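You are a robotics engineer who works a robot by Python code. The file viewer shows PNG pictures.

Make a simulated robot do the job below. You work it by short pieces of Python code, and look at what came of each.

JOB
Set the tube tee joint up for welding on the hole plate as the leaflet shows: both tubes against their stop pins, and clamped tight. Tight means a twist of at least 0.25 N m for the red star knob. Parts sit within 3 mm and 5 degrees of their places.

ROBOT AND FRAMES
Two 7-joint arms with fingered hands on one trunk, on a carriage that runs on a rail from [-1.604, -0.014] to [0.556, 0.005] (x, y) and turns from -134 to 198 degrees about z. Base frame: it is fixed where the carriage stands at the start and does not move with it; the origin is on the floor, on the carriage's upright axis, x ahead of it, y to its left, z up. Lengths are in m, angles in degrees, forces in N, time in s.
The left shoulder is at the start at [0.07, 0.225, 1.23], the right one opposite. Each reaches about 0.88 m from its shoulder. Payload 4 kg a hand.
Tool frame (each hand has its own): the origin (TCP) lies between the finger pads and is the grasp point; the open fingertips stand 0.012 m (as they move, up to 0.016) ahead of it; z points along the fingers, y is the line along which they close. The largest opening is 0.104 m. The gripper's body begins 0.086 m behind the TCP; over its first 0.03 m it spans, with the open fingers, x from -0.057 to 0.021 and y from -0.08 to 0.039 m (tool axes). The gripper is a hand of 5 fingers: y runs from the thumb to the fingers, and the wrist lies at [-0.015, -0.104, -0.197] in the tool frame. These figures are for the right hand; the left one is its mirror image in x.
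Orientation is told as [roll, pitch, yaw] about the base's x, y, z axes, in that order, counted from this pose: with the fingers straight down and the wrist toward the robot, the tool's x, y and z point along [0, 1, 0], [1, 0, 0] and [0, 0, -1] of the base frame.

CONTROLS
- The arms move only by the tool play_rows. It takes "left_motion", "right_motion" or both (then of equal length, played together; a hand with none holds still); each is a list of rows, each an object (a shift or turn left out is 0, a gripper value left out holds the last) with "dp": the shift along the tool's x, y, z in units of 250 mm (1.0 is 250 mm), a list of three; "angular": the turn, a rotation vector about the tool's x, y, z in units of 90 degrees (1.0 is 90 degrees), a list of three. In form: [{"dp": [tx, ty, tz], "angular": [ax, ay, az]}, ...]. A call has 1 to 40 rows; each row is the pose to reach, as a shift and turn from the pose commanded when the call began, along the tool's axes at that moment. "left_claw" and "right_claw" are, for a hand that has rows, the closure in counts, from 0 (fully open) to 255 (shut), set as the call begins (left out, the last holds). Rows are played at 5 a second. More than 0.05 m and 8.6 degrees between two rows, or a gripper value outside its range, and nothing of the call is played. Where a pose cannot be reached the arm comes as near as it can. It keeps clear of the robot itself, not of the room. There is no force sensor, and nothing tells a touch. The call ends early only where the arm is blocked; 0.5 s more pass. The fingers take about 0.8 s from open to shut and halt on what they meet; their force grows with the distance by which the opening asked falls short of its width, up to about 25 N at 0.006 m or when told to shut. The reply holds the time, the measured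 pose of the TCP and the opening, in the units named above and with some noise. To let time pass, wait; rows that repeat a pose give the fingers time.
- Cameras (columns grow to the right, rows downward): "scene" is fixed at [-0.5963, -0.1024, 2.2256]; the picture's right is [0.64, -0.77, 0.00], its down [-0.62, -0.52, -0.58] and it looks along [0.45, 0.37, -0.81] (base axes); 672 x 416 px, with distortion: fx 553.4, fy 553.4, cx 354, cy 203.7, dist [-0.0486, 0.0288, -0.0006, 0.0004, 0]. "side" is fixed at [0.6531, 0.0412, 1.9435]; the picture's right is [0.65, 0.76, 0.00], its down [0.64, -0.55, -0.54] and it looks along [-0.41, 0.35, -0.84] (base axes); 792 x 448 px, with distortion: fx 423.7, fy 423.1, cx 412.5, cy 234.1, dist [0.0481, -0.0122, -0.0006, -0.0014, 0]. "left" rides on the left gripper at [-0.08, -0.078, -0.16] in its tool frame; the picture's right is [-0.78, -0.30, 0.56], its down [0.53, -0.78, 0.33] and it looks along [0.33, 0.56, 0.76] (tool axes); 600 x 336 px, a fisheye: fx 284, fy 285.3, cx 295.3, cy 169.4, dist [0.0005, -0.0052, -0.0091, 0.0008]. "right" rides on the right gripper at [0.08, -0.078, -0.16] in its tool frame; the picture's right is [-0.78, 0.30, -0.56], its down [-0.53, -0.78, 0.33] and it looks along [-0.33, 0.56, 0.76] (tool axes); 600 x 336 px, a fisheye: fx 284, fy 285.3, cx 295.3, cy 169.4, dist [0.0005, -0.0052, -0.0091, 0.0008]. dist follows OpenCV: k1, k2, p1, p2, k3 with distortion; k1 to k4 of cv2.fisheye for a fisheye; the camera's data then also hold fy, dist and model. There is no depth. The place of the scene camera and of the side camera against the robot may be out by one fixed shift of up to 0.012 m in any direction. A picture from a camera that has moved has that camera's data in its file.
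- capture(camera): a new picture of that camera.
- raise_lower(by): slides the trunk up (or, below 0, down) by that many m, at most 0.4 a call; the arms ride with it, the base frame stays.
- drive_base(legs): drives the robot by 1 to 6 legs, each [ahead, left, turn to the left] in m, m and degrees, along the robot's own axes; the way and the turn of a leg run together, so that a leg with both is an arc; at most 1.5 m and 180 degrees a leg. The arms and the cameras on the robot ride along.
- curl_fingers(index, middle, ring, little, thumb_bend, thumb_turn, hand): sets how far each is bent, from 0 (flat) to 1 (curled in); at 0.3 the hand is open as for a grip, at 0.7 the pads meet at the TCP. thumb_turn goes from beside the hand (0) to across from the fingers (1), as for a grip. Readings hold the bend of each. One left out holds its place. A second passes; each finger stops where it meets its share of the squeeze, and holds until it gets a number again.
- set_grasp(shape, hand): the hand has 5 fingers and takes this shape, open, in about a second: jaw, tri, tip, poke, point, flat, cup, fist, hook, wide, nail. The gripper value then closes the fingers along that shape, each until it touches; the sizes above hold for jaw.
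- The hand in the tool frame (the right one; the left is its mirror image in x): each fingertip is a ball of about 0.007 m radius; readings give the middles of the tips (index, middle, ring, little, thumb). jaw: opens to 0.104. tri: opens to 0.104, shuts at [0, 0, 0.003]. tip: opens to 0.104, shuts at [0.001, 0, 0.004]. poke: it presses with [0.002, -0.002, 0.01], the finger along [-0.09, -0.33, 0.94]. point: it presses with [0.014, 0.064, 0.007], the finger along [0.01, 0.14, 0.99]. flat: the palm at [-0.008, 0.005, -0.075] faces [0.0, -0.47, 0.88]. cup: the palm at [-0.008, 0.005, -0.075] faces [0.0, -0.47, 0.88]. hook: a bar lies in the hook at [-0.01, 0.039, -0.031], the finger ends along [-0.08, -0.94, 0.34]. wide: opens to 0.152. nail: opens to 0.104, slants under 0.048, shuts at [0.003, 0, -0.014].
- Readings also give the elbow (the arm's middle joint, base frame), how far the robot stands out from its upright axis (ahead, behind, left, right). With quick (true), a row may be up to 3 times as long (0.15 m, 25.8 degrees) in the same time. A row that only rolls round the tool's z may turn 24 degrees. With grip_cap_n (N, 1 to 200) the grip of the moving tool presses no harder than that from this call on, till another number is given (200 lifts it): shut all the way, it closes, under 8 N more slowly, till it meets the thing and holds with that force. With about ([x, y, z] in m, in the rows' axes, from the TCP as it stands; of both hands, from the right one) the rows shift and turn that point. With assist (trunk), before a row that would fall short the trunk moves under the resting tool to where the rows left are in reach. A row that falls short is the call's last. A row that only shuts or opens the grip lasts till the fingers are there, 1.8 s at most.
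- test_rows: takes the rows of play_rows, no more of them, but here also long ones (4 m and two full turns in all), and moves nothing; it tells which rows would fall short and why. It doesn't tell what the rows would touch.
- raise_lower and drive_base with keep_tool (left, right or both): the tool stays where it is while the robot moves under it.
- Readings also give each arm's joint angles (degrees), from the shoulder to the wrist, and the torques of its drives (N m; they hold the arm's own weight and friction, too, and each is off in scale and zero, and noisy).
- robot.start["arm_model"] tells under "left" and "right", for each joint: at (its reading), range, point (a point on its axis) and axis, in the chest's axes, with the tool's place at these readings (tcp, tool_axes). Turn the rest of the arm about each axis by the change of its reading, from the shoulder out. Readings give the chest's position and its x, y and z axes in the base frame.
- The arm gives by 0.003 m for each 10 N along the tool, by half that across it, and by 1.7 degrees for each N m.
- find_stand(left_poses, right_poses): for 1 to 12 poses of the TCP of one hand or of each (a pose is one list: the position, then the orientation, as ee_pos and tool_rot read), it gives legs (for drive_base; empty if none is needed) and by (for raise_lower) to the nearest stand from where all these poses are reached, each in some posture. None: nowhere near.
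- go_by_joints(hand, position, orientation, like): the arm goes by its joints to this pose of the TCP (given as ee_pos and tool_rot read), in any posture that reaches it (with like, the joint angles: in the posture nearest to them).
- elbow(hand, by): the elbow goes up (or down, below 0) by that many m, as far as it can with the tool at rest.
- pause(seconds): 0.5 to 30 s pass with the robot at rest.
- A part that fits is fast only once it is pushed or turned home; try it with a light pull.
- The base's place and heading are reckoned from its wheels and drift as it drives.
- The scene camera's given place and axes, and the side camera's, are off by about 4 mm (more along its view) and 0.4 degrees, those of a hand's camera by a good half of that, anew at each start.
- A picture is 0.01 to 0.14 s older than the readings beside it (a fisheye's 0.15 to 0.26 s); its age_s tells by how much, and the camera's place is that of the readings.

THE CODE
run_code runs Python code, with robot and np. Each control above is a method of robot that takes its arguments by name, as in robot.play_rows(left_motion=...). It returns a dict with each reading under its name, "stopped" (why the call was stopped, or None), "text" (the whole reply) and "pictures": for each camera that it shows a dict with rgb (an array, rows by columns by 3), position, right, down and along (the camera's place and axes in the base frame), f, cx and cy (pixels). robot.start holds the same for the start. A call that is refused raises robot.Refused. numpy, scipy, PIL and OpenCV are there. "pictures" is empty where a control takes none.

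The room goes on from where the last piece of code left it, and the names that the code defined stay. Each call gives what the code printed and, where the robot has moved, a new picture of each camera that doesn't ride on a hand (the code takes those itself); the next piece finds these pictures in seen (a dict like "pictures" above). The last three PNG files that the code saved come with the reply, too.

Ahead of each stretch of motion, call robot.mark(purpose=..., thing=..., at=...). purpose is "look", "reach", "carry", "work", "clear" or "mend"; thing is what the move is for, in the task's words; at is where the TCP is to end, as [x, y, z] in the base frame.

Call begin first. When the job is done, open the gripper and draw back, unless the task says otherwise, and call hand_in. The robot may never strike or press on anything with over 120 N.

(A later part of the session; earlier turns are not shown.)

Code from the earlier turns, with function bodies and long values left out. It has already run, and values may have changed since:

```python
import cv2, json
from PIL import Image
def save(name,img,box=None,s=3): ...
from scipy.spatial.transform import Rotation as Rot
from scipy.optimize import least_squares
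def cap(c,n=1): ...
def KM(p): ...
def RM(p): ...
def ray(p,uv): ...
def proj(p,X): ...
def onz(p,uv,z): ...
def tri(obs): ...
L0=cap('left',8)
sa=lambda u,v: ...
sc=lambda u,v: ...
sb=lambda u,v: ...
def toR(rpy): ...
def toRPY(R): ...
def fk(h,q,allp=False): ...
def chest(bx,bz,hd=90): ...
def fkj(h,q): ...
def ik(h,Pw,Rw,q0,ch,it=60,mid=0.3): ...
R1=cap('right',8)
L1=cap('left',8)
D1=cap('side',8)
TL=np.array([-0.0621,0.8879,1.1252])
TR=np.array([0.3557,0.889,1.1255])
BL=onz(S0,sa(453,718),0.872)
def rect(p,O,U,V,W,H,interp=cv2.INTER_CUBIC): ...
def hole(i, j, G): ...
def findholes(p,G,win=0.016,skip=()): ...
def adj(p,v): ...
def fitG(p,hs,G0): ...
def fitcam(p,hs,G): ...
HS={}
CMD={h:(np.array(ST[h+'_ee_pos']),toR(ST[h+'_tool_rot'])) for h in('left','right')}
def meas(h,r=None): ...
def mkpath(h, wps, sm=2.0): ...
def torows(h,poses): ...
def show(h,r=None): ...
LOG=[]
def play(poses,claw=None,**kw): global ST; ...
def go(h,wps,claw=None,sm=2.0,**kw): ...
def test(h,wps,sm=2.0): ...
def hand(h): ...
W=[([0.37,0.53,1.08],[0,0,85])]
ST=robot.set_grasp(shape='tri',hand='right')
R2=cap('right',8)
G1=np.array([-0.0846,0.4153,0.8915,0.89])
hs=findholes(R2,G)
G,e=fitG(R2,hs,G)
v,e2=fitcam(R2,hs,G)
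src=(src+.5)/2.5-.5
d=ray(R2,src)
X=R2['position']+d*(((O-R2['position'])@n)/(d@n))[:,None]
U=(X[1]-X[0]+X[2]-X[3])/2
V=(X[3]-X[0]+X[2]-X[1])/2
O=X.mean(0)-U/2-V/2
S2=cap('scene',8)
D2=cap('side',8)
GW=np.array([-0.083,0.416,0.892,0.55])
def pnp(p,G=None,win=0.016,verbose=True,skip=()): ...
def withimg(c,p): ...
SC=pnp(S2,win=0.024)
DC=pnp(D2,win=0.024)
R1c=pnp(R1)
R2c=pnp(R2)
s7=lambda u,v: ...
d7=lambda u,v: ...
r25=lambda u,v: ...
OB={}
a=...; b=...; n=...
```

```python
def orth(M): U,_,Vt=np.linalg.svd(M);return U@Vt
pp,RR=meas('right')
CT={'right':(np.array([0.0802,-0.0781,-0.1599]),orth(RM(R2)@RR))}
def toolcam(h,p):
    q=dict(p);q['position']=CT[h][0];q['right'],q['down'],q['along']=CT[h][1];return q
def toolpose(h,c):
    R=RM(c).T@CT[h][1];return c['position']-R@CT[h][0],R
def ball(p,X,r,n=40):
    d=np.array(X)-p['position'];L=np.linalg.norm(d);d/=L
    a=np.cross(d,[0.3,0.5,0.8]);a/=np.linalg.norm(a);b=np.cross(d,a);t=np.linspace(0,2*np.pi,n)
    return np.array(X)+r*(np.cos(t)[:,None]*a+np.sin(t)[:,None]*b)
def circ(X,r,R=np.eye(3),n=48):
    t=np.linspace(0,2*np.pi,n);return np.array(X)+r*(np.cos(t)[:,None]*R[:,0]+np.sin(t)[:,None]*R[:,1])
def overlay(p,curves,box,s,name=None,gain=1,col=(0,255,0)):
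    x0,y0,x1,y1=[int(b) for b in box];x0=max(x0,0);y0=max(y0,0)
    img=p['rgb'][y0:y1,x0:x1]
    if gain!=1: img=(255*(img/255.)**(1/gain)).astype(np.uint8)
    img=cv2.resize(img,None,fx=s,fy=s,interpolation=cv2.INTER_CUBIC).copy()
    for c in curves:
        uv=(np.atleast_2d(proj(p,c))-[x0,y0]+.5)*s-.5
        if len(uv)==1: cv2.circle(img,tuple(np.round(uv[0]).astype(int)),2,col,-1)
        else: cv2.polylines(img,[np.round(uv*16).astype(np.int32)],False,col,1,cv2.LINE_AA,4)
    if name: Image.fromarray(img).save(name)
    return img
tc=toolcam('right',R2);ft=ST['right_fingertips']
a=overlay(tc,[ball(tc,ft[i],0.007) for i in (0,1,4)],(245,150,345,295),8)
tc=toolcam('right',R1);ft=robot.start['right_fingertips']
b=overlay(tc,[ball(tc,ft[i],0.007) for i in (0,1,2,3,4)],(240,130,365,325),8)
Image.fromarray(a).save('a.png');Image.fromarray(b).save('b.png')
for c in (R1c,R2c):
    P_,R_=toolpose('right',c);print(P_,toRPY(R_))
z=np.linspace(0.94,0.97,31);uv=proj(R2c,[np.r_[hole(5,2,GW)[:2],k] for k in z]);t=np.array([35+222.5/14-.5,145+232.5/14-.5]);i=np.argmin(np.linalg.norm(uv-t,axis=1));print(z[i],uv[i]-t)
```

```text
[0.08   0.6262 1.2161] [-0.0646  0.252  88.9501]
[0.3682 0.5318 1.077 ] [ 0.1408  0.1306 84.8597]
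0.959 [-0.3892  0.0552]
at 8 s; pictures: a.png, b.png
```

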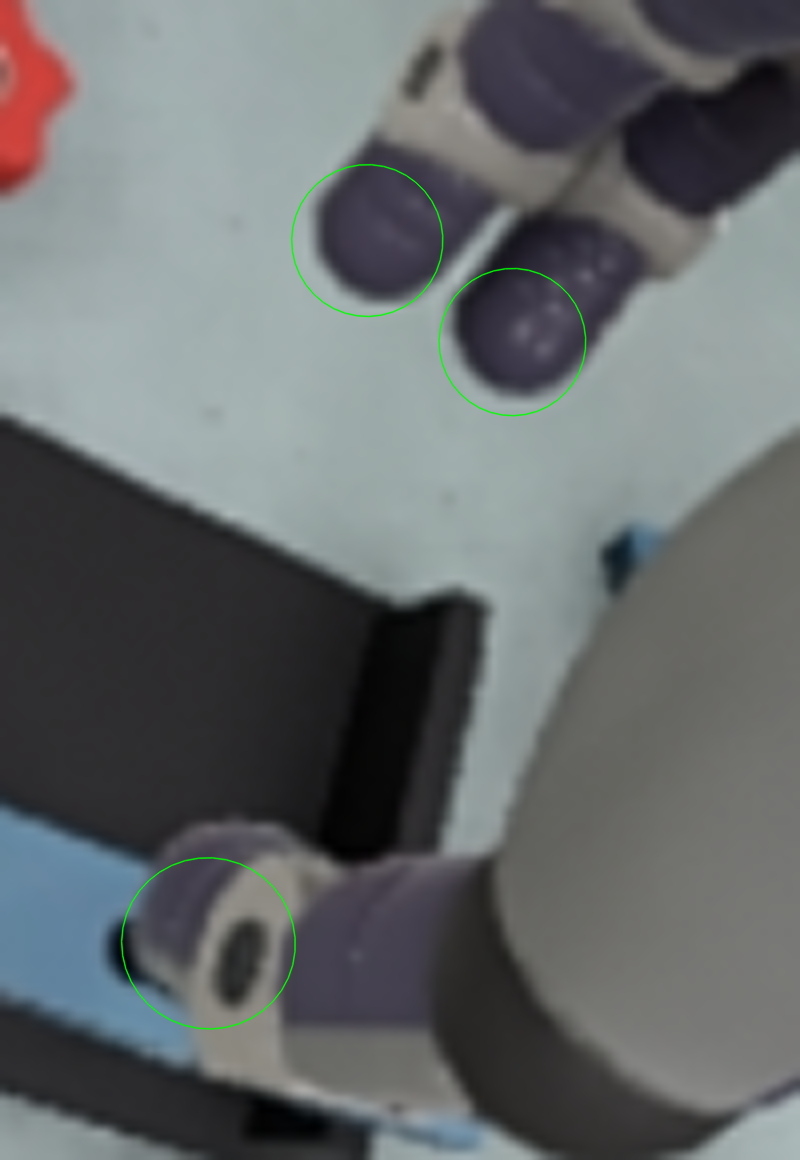

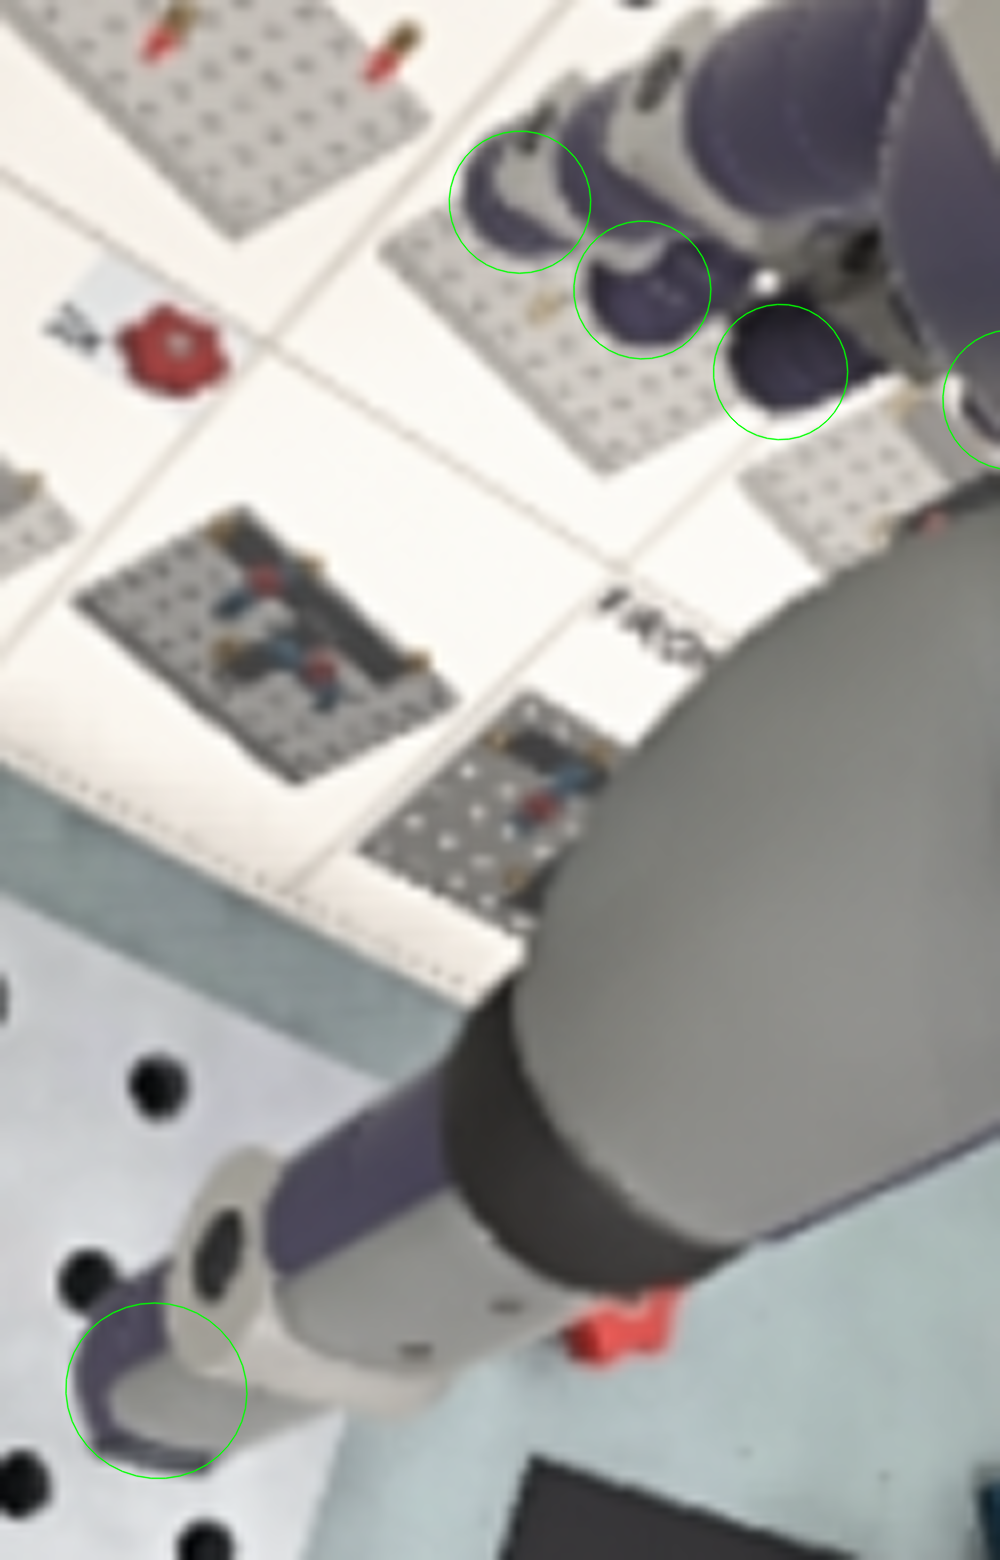

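```python
PC=np.array([0.4275,0.4253,0.921])
robot.mark(purpose="reach",thing="first stop pin",at=[0.4275,0.4253,0.907])
go('right',[([0.4275,0.4253,0.99],[0,0,78]),([0.4275,0.4253,0.95],None,0.025)])
R3=cap('right',6);R3c=pnp(R3)
def cyl(top,r,L,R=np.eye(3)):
    return [circ(top,r,R),circ(np.array(top)-L*R[:,2],r,R)]
if R3c:
    P_,R_=toolpose('right',R3c);print(P_,toRPY(R_))
    overlay(R3c,cyl(PC,0.0125,0.039)+cyl([0.3775,0.4246,0.921],0.0125,0.039)+[circ(OB['rack3'],0.008),circ(OB['rack4'],0.008)],(170,140,390,336),6,'b.png')
save('a.png',R3['rgb'],None,2)
```

```text
right t 10.2 stopped None pos [0.4272 0.4251 0.9499] rot [0.1, 0.0, 77.7] w 0.0504 dP(mm) [-0.3 -0.2 -0.1] dR [ 0.02  0.1  -0.3 ]
   q [78.0, 83.6, -96.4, 136.9, -141.5, 66.8, -102.0] tau [5.98, 1.57, 6.45, 2.69, -0.6, -0.01, -0.01] chestz 1.2307
pnp 11 shift mm [-1.1  2.4  1.7] rot [-0.22  0.17  0.44] rms 0.043
[0.425  0.427  0.9511] [ 0.282   0.1149 78.0345]
at 10 s; pictures: scene, side, b.png, a.png
```

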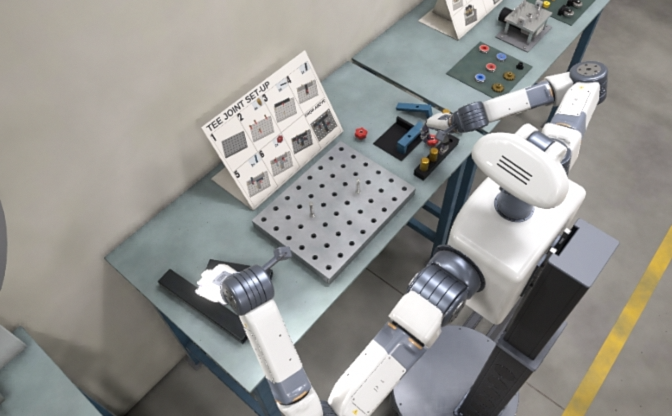

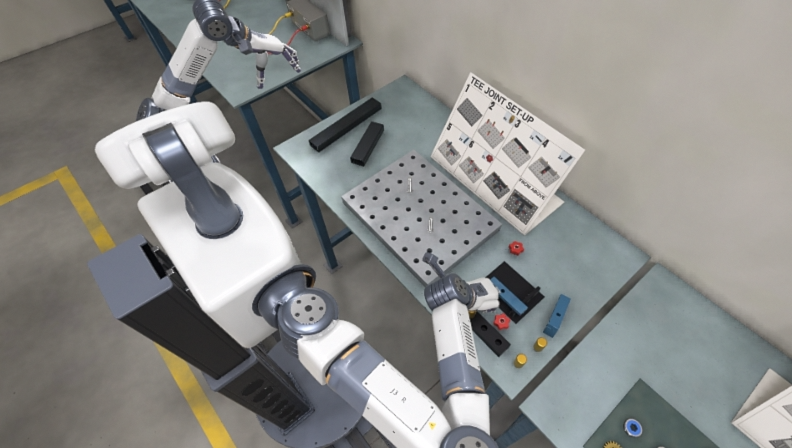

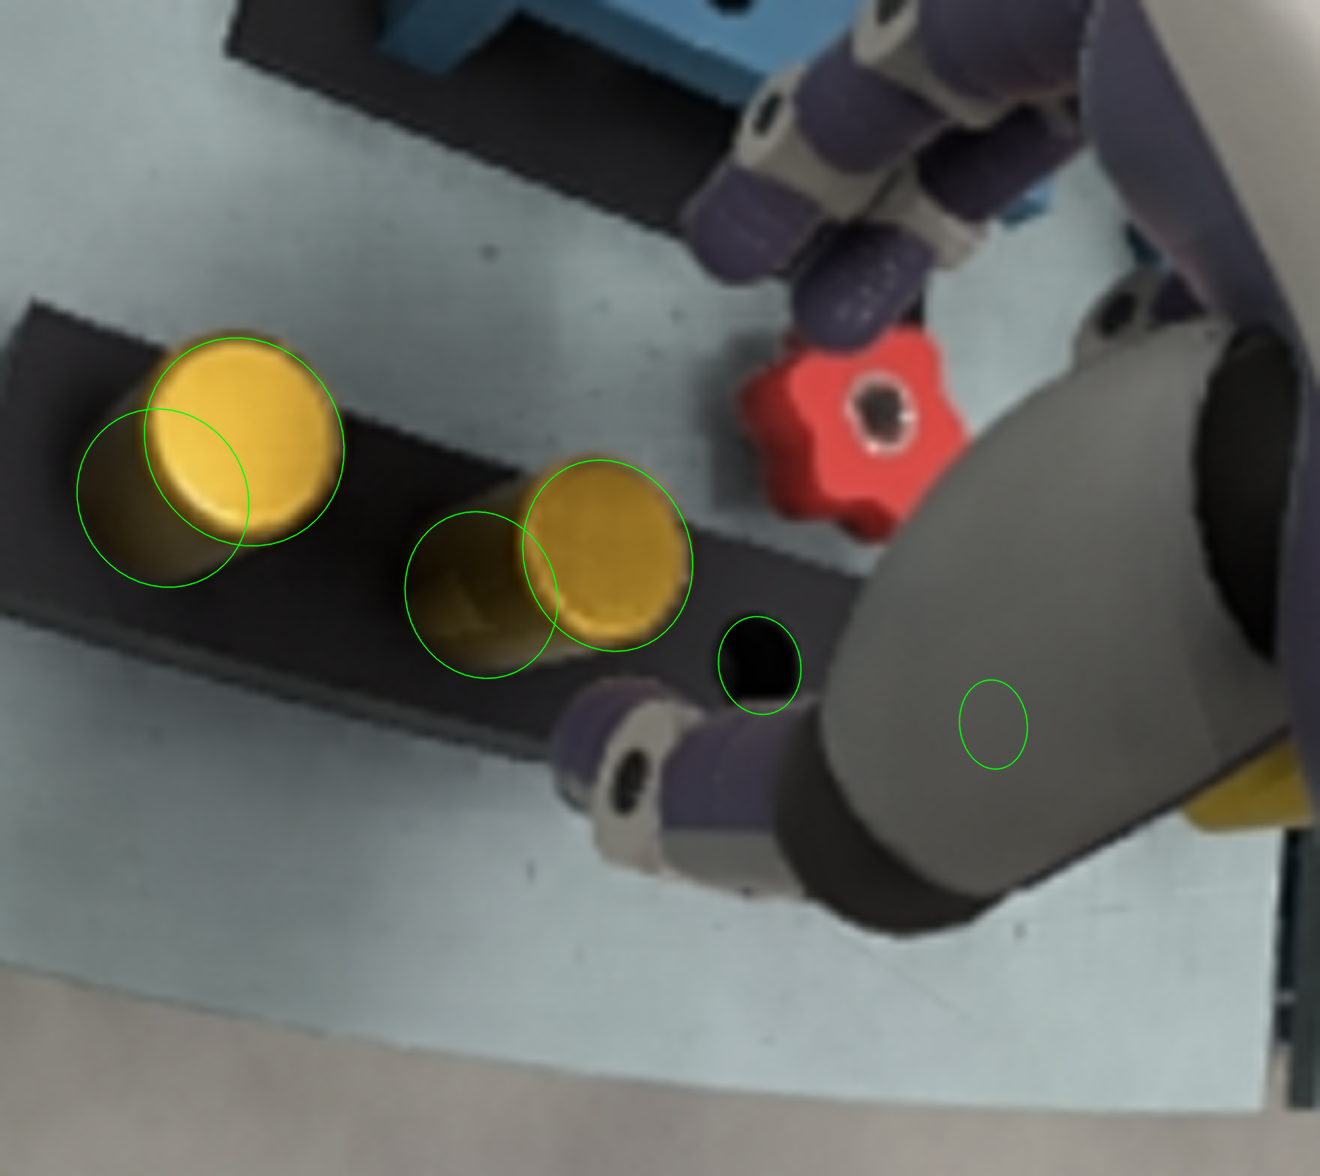

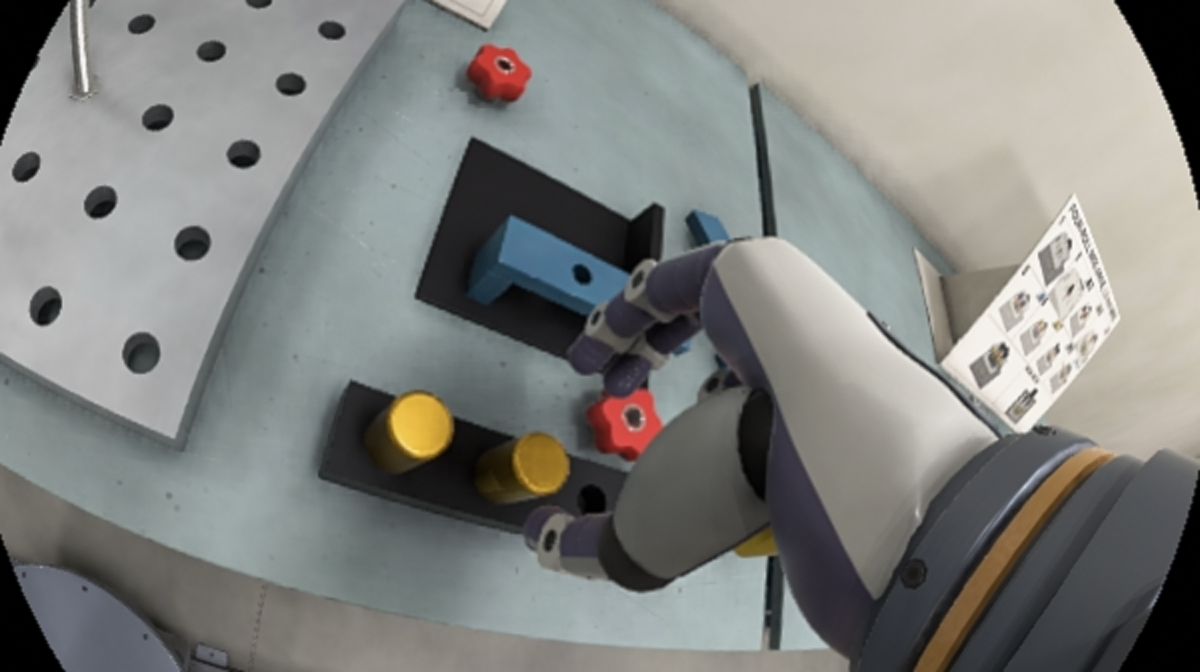

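```python
CT['right']=(np.array([0.0807,-0.0790,-0.1591]),CT['right'][1])
def grip(h,c,**kw):
    r=play({h:[CMD[h]]},{h:c},**kw);hand(h);return r
go('right',[([0.429,0.4237,0.905],None,0.02)],claw=155)
R4=cap('right',4);R4c=pnp(R4)
if R4c: P_,R_=toolpose('right',R4c);print(P_,toRPY(R_))
grip('right',255)
R5=cap('right',6);R5c=pnp(R5)
if R5c: P_,R_=toolpose('right',R5c);print(P_,toRPY(R_))
PC=np.array([0.4272,0.4262,0.921])
if R4c and R5c:
    a=overlay(R4c,cyl(PC,0.0125,0.039),(230,160,350,280),7,gain=1.4)
    b=overlay(R5c,cyl(PC,0.0125,0.039),(230,160,350,280),7,gain=1.4)
    Image.fromarray(np.hstack([a,b])).save('b.png')
save('a.png',R5['rgb'],None,2)
```

```text
right t 11.5 stopped None pos [0.4298 0.4217 0.9035] rot [0.1, 0.0, 77.7] w 0.039 dP(mm) [ 0.8 -2.  -1.5] dR [ 0.02  0.1  -0.3 ]
   q [71.9, 82.0, -99.7, 134.2, -150.8, 62.4, -97.0] tau [6.28, 4.1, 6.32, 3.05, -0.68, -0.01, -0.09] chestz 1.2307
pnp 6 shift mm [-1.8  2.9  2.9] rot [-0.09  0.17  0.28] rms 0.015
[0.4273 0.4242 0.9076] [ 0.2976  0.1411 77.8513]
right t 12.9 stopped None pos [0.4302 0.4218 0.904 ] rot [0.1, 0.0, 77.7] w 0.0168 dP(mm) [ 1.2 -1.9 -1. ] dR [ 0.02  0.1  -0.3 ]
   q [71.9, 82.1, -99.7, 134.2, -150.7, 62.4, -97.1] tau [6.4, 3.01, 6.62, 3.16, -0.55, -0.1, -0.05] chestz 1.2307
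tri 0.0168 [0.62, 0.65, 0.95, 0.96, 0.62, 1.0] [[0.0093, 0.0175, 0.0041], [-0.0087, 0.0128, 0.0044], [-0.0264, -0.0074, -0.0551], [-0.0364, -0.0081, -0.0617], [0.0001, -0.019, 0.0025]]
pnp 5 shift mm [-1.6  2.3 -0.2] rot [-0.08  0.16  0.21] rms 0.028
[0.4279 0.4236 0.905 ] [ 0.2684  0.1023 77.7477]
at 13 s; pictures: scene, side, b.png, a.png
```

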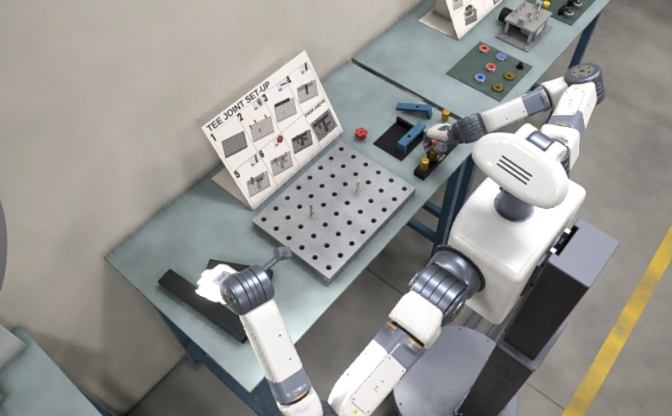

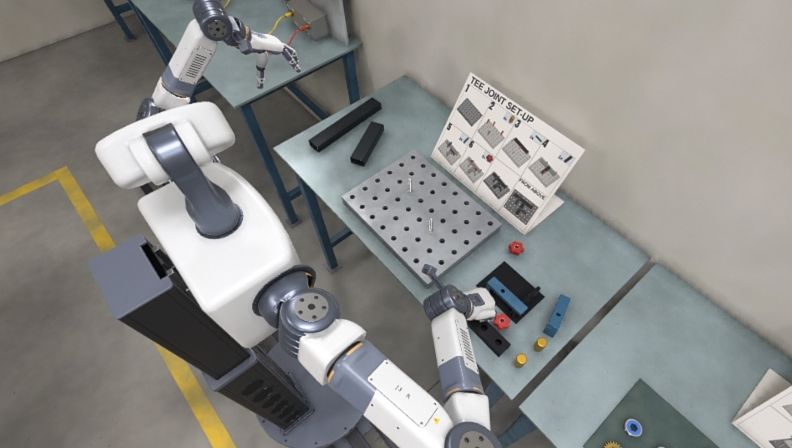

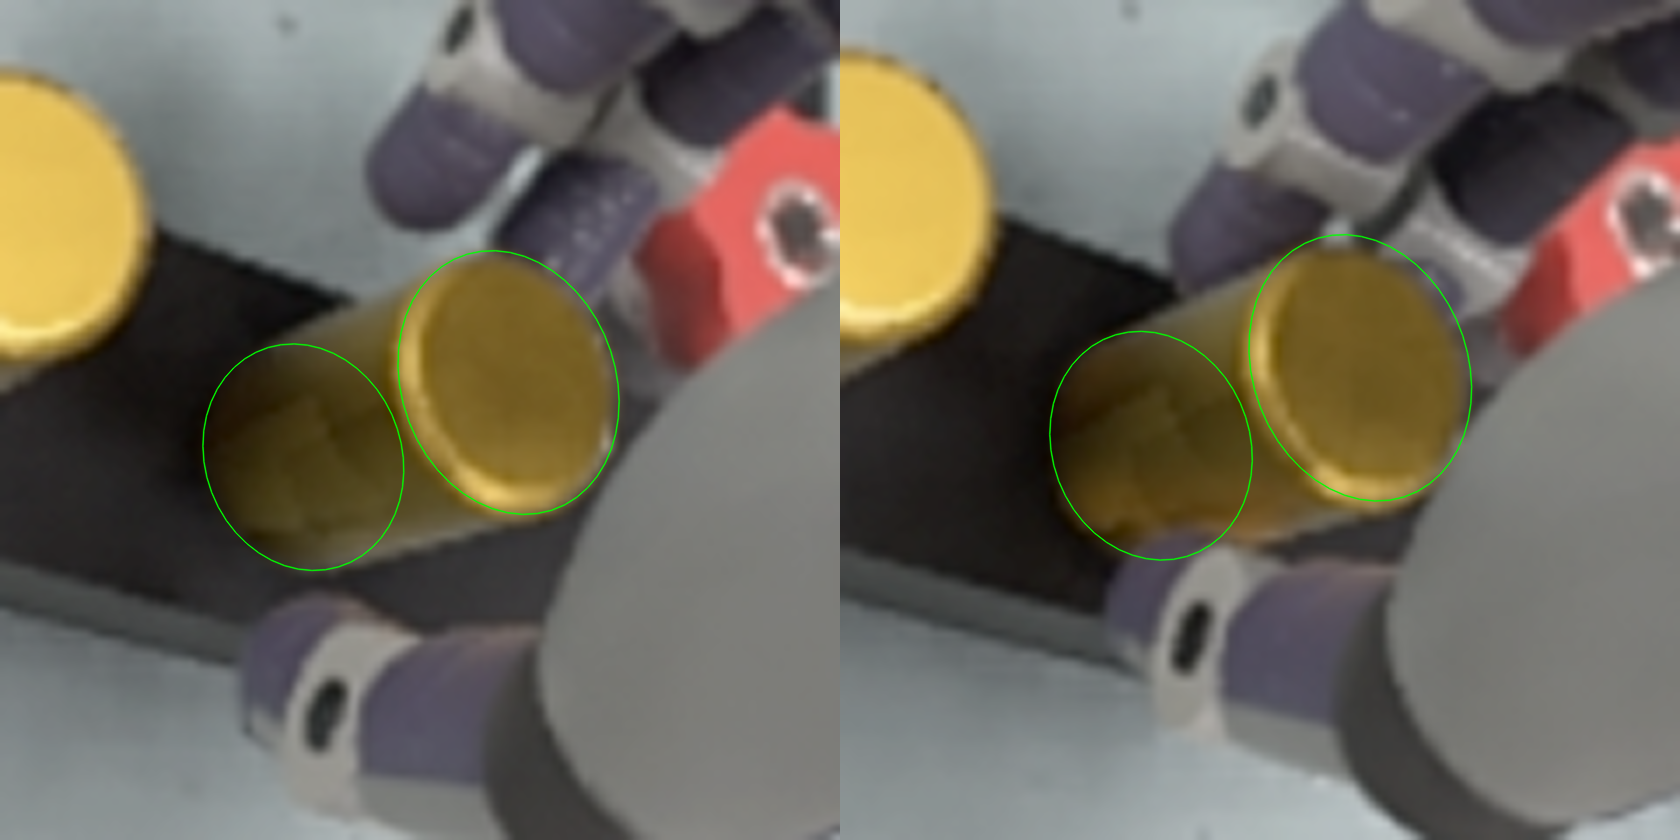

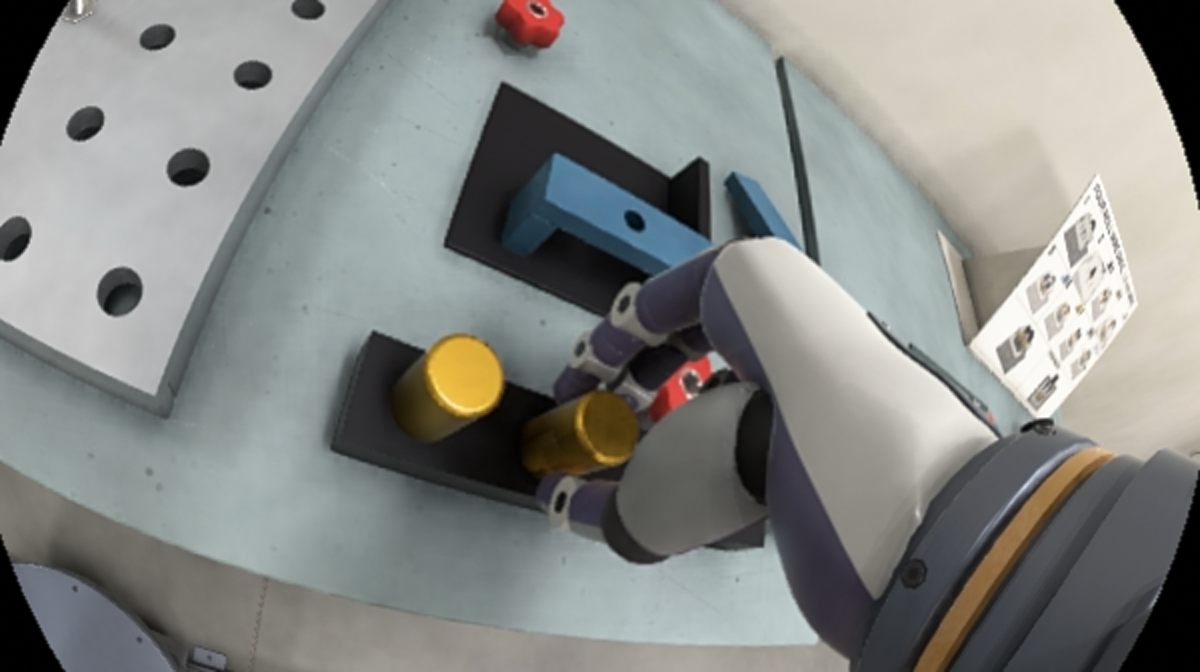

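```python
def ctr3(h='right'):
    f=np.array(ST[h+'_fingertips'])[[0,1,4],:2]
    s=least_squares(lambda c:np.linalg.norm(f-c[:2],axis=1)-c[2],[0,0,0.02]);return s.x
print(ctr3())
H=hole(0,4,GW);print(H)
p0=CMD['right'][0]
W=[(p0+[0,0,0.028],None,0.012),(p0+[-0.01,0.005,0.10],None),([0.30,0.48,1.035],[0,0,86]),([-0.03,0.60,1.035],[0,0,110]),([H[0]+0.002,H[1],0.99],[0,0,112]),([H[0]+0.002,H[1],0.948],None,0.02)]
r=test('right',W)
if 'every row' in r['text']:
    robot.mark(purpose="carry",thing="first stop pin",at=[H[0],H[1],0.916])
    go('right',W);hand('right');print(ctr3())
    R6=cap('right',8);R6c=pnp(R6)
    if R6c: P_,R_=toolpose('right',R6c);print(P_,toRPY(R_))
    save('a.png',R6['rgb'],None,2)
    save('b.png',R6['rgb'],(220,170,340,280),9)
```

```text
[ 0.0044 -0.0007  0.0188]
[-0.0849  0.616   0.892 ]
21 rows: every row is in reach
right fingertips at the last pose, as now bent (base frame): [[-0.097, 0.627, 0.944], [-0.079, 0.63, 0.944], [-0.057, 0.618, 1.003], [-0.045, 0.622, 1.01], [-0.076, 0.597, 0.945]]
right t 17.6 stopped None pos [-0.0832  0.6158  0.9475] rot [0.3, 0.1, 111.8] w 0.0121 dP(mm) [-0.3 -0.2 -0.5] dR [-0.2   0.24 -0.2 ]
   q [81.9, -7.9, -95.2, 62.5, -126.5, 60.0, -120.9] tau [17.71, -1.03, 6.73, 0.96, -0.54, -0.52, -0.09] chestz 1.2361
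tri 0.0121 [0.62, 0.69, 1.0, 1.0, 0.64, 1.0] [[0.0108, 0.0165, 0.0046], [-0.009, 0.0098, 0.0027], [-0.0249, -0.005, -0.0667], [-0.0375, -0.0061, -0.0704], [-0.0021, -0.0135, 0.002]]
[0.0049 0.0013 0.0163]
pnp 7 shift mm [-0.8 -0.1  1.2] rot [-0.08  0.17  0.09] rms 0.028
[-0.0841  0.6165  0.9477] [  0.5457   0.1455 111.8805]
at 18 s; pictures: scene, side, a.png, b.png
```

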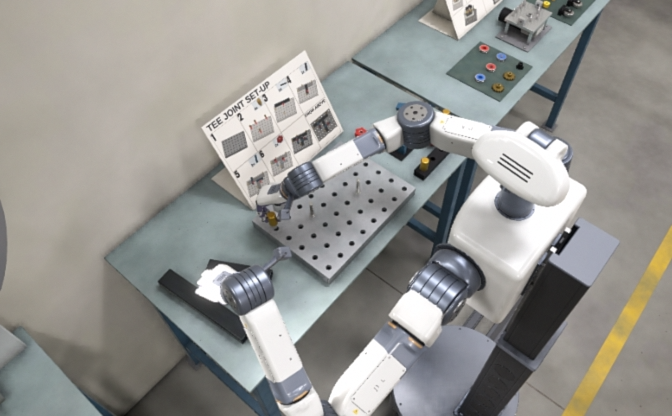

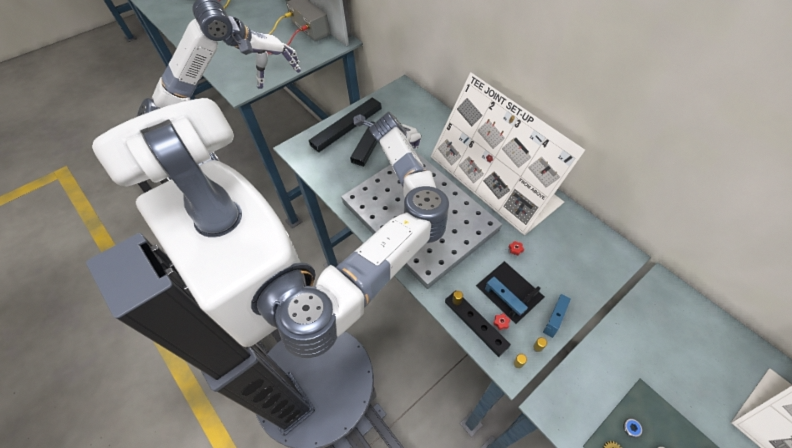

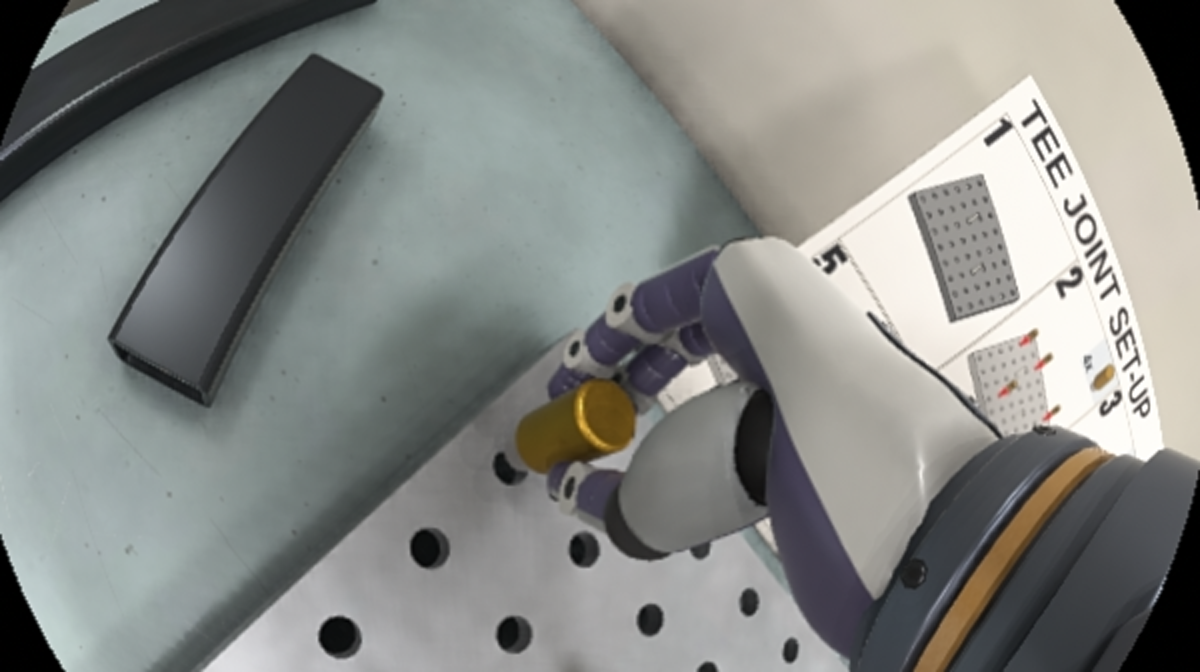

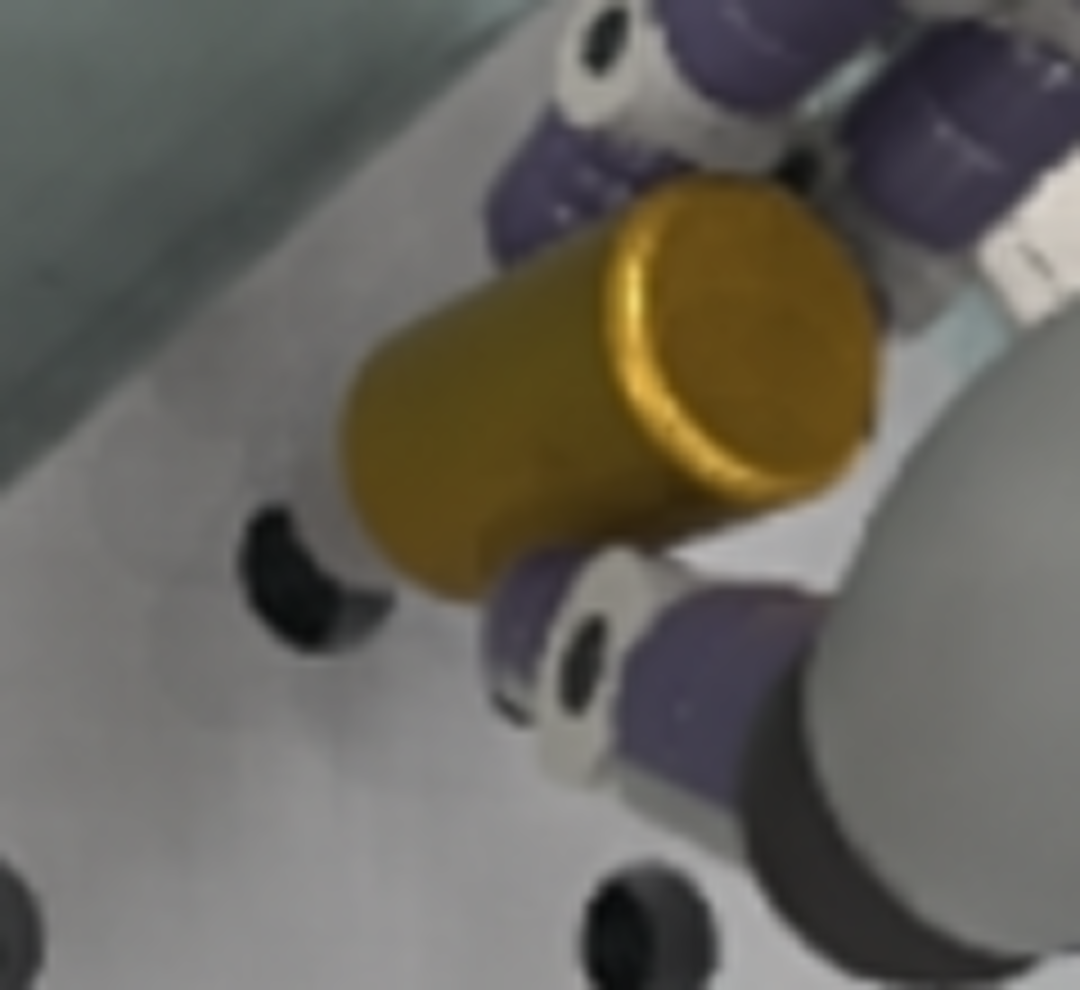

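```python
from scipy.ndimage import map_coordinates, gaussian_filter
def yel(img):
    f=img.astype(float)+4; return ((f[...,0]+f[...,1])/2-f[...,2])/(f.sum(2)/3+15)
def axR(tx,ty): return Rot.from_rotvec([tx,ty,0]).as_matrix()
PR,PL,PS=0.0125,0.040,0.015
def pinpts(x,r=None,L=None):
    r=r or PR;L=L or PL
    R=axR(x[3],x[4]);top=x[:3];ch=0.0012
    return np.vstack([circ(top,r-ch,R,72),circ(top-ch*R[:,2],r,R,72),circ(top-L*R[:,2],r,R,72)])
def hull(uv):
    from scipy.spatial import ConvexHull
    return uv[ConvexHull(uv).vertices]
def sdist(poly,pts):
    a=poly;b=np.roll(poly,-1,0);d=b-a;n=np.c_[d[:,1],-d[:,0]];n/=np.linalg.norm(n,axis=1)[:,None]
    return np.max(np.einsum('pkc,kc->pk',pts[:,None]-a[None],n),axis=1)
def contour(p,feat,seed,thr,rad=60,up=4):
    u,v=np.round(seed).astype(int);x0,y0=max(u-rad,0),max(v-rad,0)
    F=cv2.resize(feat[y0:v+rad,x0:u+rad].astype(np.float32),None,fx=up,fy=up,interpolation=cv2.INTER_CUBIC)
    m=(F>thr).astype(np.uint8);n,lab,st,cen=cv2.connectedComponentsWithStats(m)
    k=lab[int((seed[1]-y0+.5)*up),int((seed[0]-x0+.5)*up)]
    if k==0: k=1+np.argmin(np.linalg.norm(cen[1:]-(np.array(seed)-[x0,y0])*up,axis=1))
    c=max(cv2.findContours((lab==k).astype(np.uint8),cv2.RETR_EXTERNAL,cv2.CHAIN_APPROX_NONE)[0],key=len)[:,0]
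    return (c[::3]+.5)/up-.5+[x0,y0]
S6=withimg(SC,cap('scene',8))
P_,R_=toolpose('right',R6c)
x0=np.r_[P_+R_@[0.005,0.001,-0.015],0,0]
print(yel(R6['rgb'])[213,265:325:3].round(2),yel(S6['rgb'])[218,264:284].round(2))
c1=contour(R6c,yel(R6['rgb']),proj(R6c,x0[:3]-[0,0,0.015]),0.45)
c2=contour(S6,yel(S6['rgb']),proj(S6,x0[:3]-[0,0,0.015]),0.4,20)
def fitpin(cs,x0,free=False):
    def f(x):
        pts=pinpts(x,*(x[5:7] if free else ()))
        return np.concatenate([sdist(hull(proj(p,pts)),c)*w for p,c,w in cs])
    s=least_squares(f,np.r_[x0,PR,PL] if free else x0,loss='cauchy',f_scale=0.4,x_scale=([.001]*3+[.02]*2+[.001]*2)[:7 if free else 5])
    x=s.x;R=axR(x[3],x[4]);print('top',x[:3],'tilt',np.degrees(x[3:5]).round(1),'tip',x[:3]-R[:,2]*(PL+PS),x[5:],'med',np.median(abs(s.fun)).round(2));return x
xa=fitpin([(R6c,c1,1)],x0);xb=fitpin([(R6c,c1,1),(S6,c2,1)],x0);xc=fitpin([(R6c,c1,1),(S6,c2,1)],x0,True)
def pincurves(x):
    R=axR(x[3],x[4]);return cyl(x[:3],PR,PL,R)+[circ(x[:3]-R[:,2]*(PL+PS),0.007,R)]
a=overlay(R6c,pincurves(xb)+[circ(H,0.008)],(235,175,335,255),10,gain=1.4)
for q in c1: cv2.circle(a,tuple(np.round((q-[235,175]+.5)*10-.5).astype(int)),1,(255,0,0),-1)
b=overlay(S6,pincurves(xb)+[circ(H,0.008)],(255,198,295,238),20,gain=1.4)
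for q in c2: cv2.circle(b,tuple(np.round((q-[255,198]+.5)*20-.5).astype(int)),2,(255,0,0),-1)
Image.fromarray(np.hstack([a,b])).save('a.png')
print('in tool',R_.T@(xb[:3]-P_),H)
```

```text
[ 0.63  0.66  0.69  0.7   0.71  0.72  0.71  0.73  0.84  0.73  0.96  0.77  0.78  0.77  0.78  0.79  0.79  0.59  0.02 -0.  ] [ 0.   -0.01  0.03  0.24  0.45  0.57  0.61  0.68  0.68  0.7   0.67  0.54  0.23  0.04  0.   -0.02 -0.05 -0.06 -0.07 -0.07]
top [-0.0844  0.6344  0.9488] tilt [-14.8   0.7] tip [-0.0851  0.6203  0.8956] [] med 0.48
top [-0.0849  0.633   0.9501] tilt [-13.    0.3] tip [-0.0851  0.6206  0.8965] [] med 0.53
top [-0.0906  0.6169  0.9695] tilt [ 1.3 -2.2] tip [-0.0885  0.6182  0.9145] [0.0104 0.0465] med 0.35
in tool [-0.0054  0.0155 -0.0024] [-0.0849  0.616   0.892 ]
at 18 s; pictures: a.png
```

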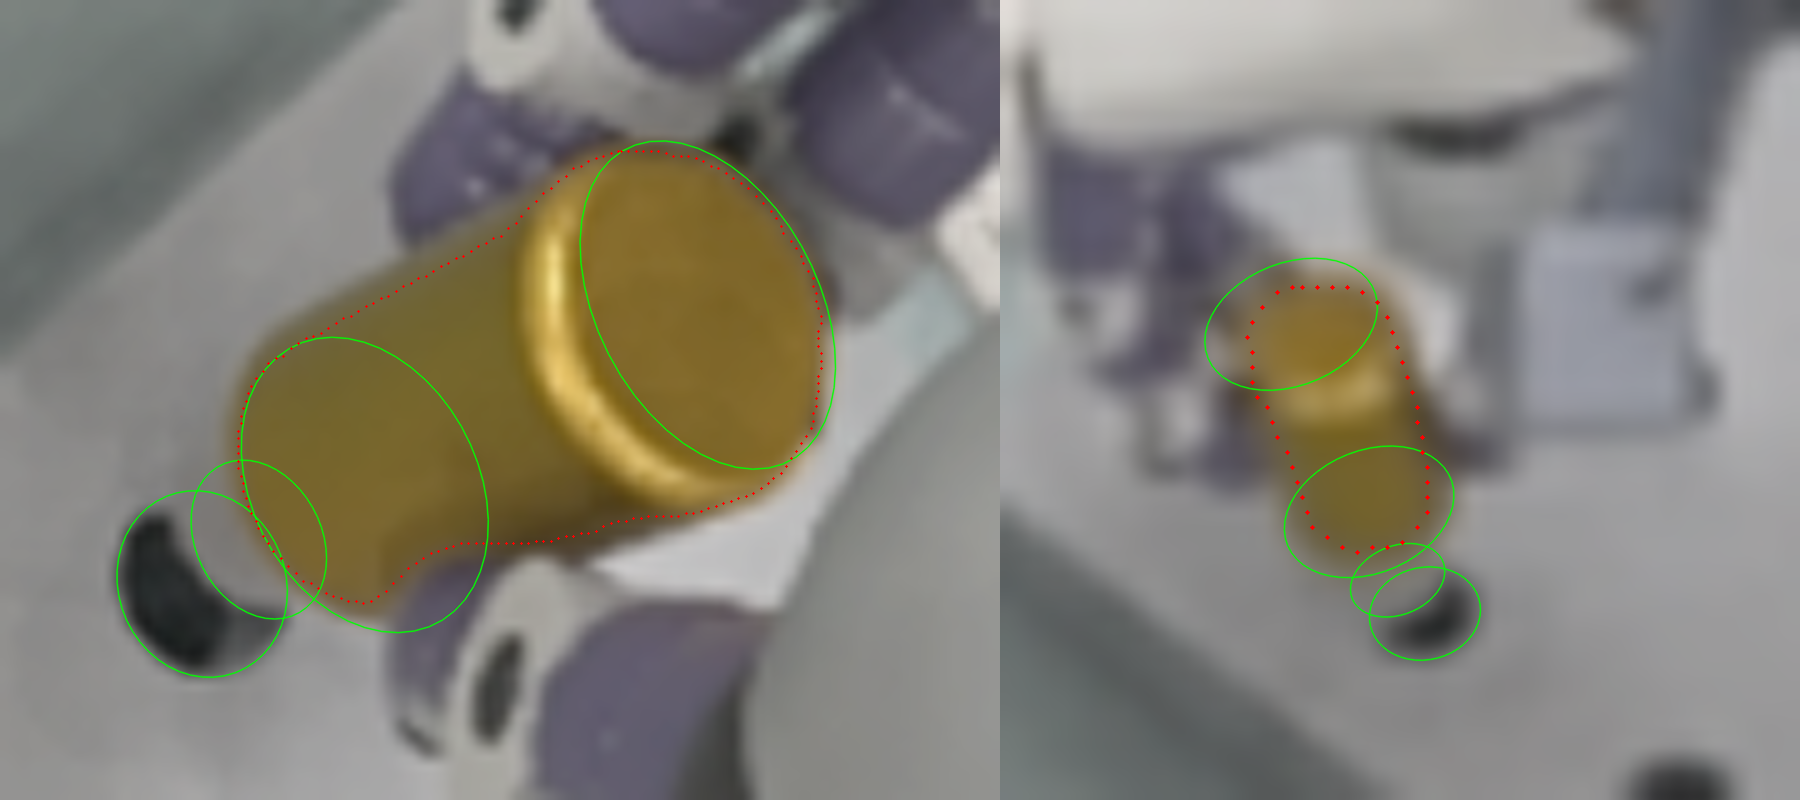

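```python
def search(p,X,T,rng,mode='edge',minstr=3.0):
    uv=proj(p,X);t=proj(p,X+T*1e-4)-uv;t/=np.linalg.norm(t,axis=1)[:,None];n=np.c_[t[:,1],-t[:,0]]
    s=np.arange(-rng-1,rng+1.01,0.125)
    if 'f32' not in p or p.get('f32id')!=id(p['rgb']): p['f32']=gaussian_filter(p['rgb'].astype(np.float32),(0.4,0.4,0));p['f32id']=id(p['rgb'])
    prof=0
    for k in (-0.7,0,0.7):
        q=uv[:,None]+n[:,None]*s[None,:,None]+t[:,None]*k
        prof=prof+np.stack([map_coordinates(p['f32'][...,c],[q[...,1],q[...,0]],order=3 if False else 1,mode='nearest') for c in range(3)],-1)/3
    if mode=='edge': g=np.linalg.norm(prof[:,10:]-prof[:,:-10],axis=2);ss=s[5:-5]
    else: g=prof.sum(2)[:,5:-5];ss=s[5:-5];g=g-g.min(1)[:,None]
    g=gaussian_filter(g,(0,2))
    i=np.argmax(g*np.exp(-0.5*(ss/(rng*1.2))**2),1)
    for _ in range(6):
        ii=np.clip(i,1,len(ss)-2);ar=np.arange(len(i))
        i=np.clip(i+(g[ar,ii+1]>g[ar,ii]).astype(int)-(g[ar,ii-1]>g[ar,ii]).astype(int),0,len(ss)-1)
    st=g[np.arange(len(i)),i];H_,W_=p['rgb'].shape[:2]
    ok=(i>1)&(i<len(ss)-2)&(st>minstr)&(uv[:,0]>3)&(uv[:,0]<W_-4)&(uv[:,1]>3)&(uv[:,1]<H_-4)
    return uv+n*ss[i][:,None],n,ok,st
def edgefit(cams,model,x0,scale,rngs=(4,2.5,1.5,1.2),prior=None,masks=None,fs=0.3):
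    x=np.array(x0,float);scale=np.array(scale,float)
    for rg in rngs:
        data=[]
        for ci,p in enumerate(cams):
            fn=model(x,p);X,T,md=fn(x)
            tg=np.zeros((len(X),2));n=tg.copy();ok=np.zeros(len(X),bool)
            for mm in set(md):
                k=np.array(md)==mm;tg[k],n[k],ok[k],_=search(p,X[k],T[k],rg if p['model']=='fisheye' else min(rg,2.0),mm)
            if masks and masks[ci] is not None: ok&=masks[ci](tg)
            data.append((p,fn,tg,n,ok))
        def f(y):
            r=[(((proj(p,fn(y)[0])-tg)*n).sum(1))[ok] for p,fn,tg,n,ok in data]
            if prior: r.append(prior(y))
            return np.concatenate(r)
        s=least_squares(f,x,loss='cauchy',f_scale=fs*max(1,rg/1.5),x_scale=scale);x=s.x
    edgefit.data=data;edgefit.med=np.median(abs(s.fun));edgefit.n=[int(d[4].sum()) for d in data]
    try: edgefit.sd=np.sqrt(np.diag(np.linalg.inv(s.jac.T@s.jac)))*0.4
    except Exception: edgefit.sd=None
    return x
def pinmodel(x,p,shank=False,ridge=True):
    R=axR(x[3],x[4]);c=R.T@(p['position']-x[:3]);a0=np.arctan2(c[1],c[0]);da=np.arccos(min(1,PR/np.hypot(c[0],c[1])))
    k=1 if p['model']=='fisheye' else 2.5
    def fn(y):
        r,L=(y[5],y[6]) if len(y)>5 else (PR,PL)
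        R=axR(y[3],y[4]);X=[];T=[];md=[]
        def arc(rad,z,A,m):
            for a in A: X.append([rad*np.cos(a),rad*np.sin(a),z]);T.append([-np.sin(a),np.cos(a),0]);md.append(m)
        arc(r-0.0006,-0.0003,np.linspace(a0+da+.3,a0+2*np.pi-da-.3,int(30/k)),'edge')
        arc(r,-L,np.linspace(a0-da+.1,a0+da-.1,int(28/k)),'edge')
        if ridge and k==1: arc(r-0.0006,-0.0006,np.linspace(a0-0.8,a0+0.8,14),'ridge')
        for a in (a0-da,a0+da):
            for z in np.linspace(-0.003,-L+0.001,int(18/k)): X.append([r*np.cos(a),r*np.sin(a),z]);T.append([0,0,1]);md.append('edge')
        return np.array(X)@R.T+y[:3],np.array(T)@R.T,md
    return fn
def drawfit(box,s,ci,curves,gain=1.4):
    p,fn,tg,n,ok=edgefit.data[ci];a=overlay(p,curves,box,s,gain=gain)
    for q in tg[ok]: cv2.circle(a,tuple(np.round((q-[max(int(box[0]),0),max(int(box[1]),0)]+.5)*s-.5).astype(int)),2,(255,0,0),-1)
    return a
def boxat(p,X,w,h=None):
    u,v=np.round(proj(p,X)).astype(int);h=h or w;H_,W_=p['rgb'].shape[:2]
    u=int(np.clip(u,w,W_-w));v=int(np.clip(v,h,H_-h));return (u-w,v-h,u+w,v+h)
sc7=[.001]*3+[.02]*2+[.001]*2
up=lambda y:np.array(y[3:5])*3000
SCa=withimg(SC,S2);DCa=withimg(DC,D1)
for n,x,cams in (('A',OB['pinA'],[R2c,SCa,DCa]),('B',OB['pinB'],[SCa,DCa]),('C',PC,[R3c,SCa,DCa]),('D',[0.3772,0.4255,0.921],[R3c,R4c,SCa,DCa])):
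    y=edgefit(cams,pinmodel,np.r_[x,0,0,PR,PL],sc7,prior=up,rngs=(2.5,1.5,1.2));print(n,y,edgefit.med,edgefit.n);OB['fit'+n]=y
P_,R_=toolpose('right',R6c)
x0=np.r_[P_+R_@[0.005,0.001,-0.015],0,0]
x=edgefit([R6c,S6],pinmodel,x0,sc7[:5]);R=axR(x[3],x[4]);print(x[:3],np.degrees(x[3:]),'tip',x[:3]-R[:,2]*(PL+PS),edgefit.med,edgefit.n,edgefit.sd,'in tool',R_.T@(x[:3]-P_))
a=drawfit((235,175,335,255),10,0,pincurves(x)+[circ(H,0.008)]);b=drawfit((255,198,295,238),20,1,pincurves(x)+[circ(H,0.008)])
Image.fromarray(np.hstack([a,b])).save('a.png')
```

```text
A [ 0.6     0.4979  0.9119 -0.      0.      0.0119  0.039 ] 0.16778088740893266 [102, 37, 37]
B [0.595  0.4287 0.9112 0.     0.     0.0116 0.0388] 0.14237181139382085 [34, 37]
C [0.4267 0.426  0.9213 0.     0.     0.0126 0.0369] 0.18243493391048485 [93, 33, 34]
D [ 0.3765  0.4249  0.9214 -0.     -0.      0.0124  0.0365] 0.20097613922824276 [88, 94, 35, 35]
[-0.0892  0.6199  0.9641] [-1.9878 -0.918 ] tip [-0.0884  0.6179  0.9092] 0.17520121609480743 [85, 35] [0.0004 0.0008 0.0009 0.0126 0.0077] in tool [ 0.0036  0.005  -0.0164]
at 18 s; pictures: a.png
```

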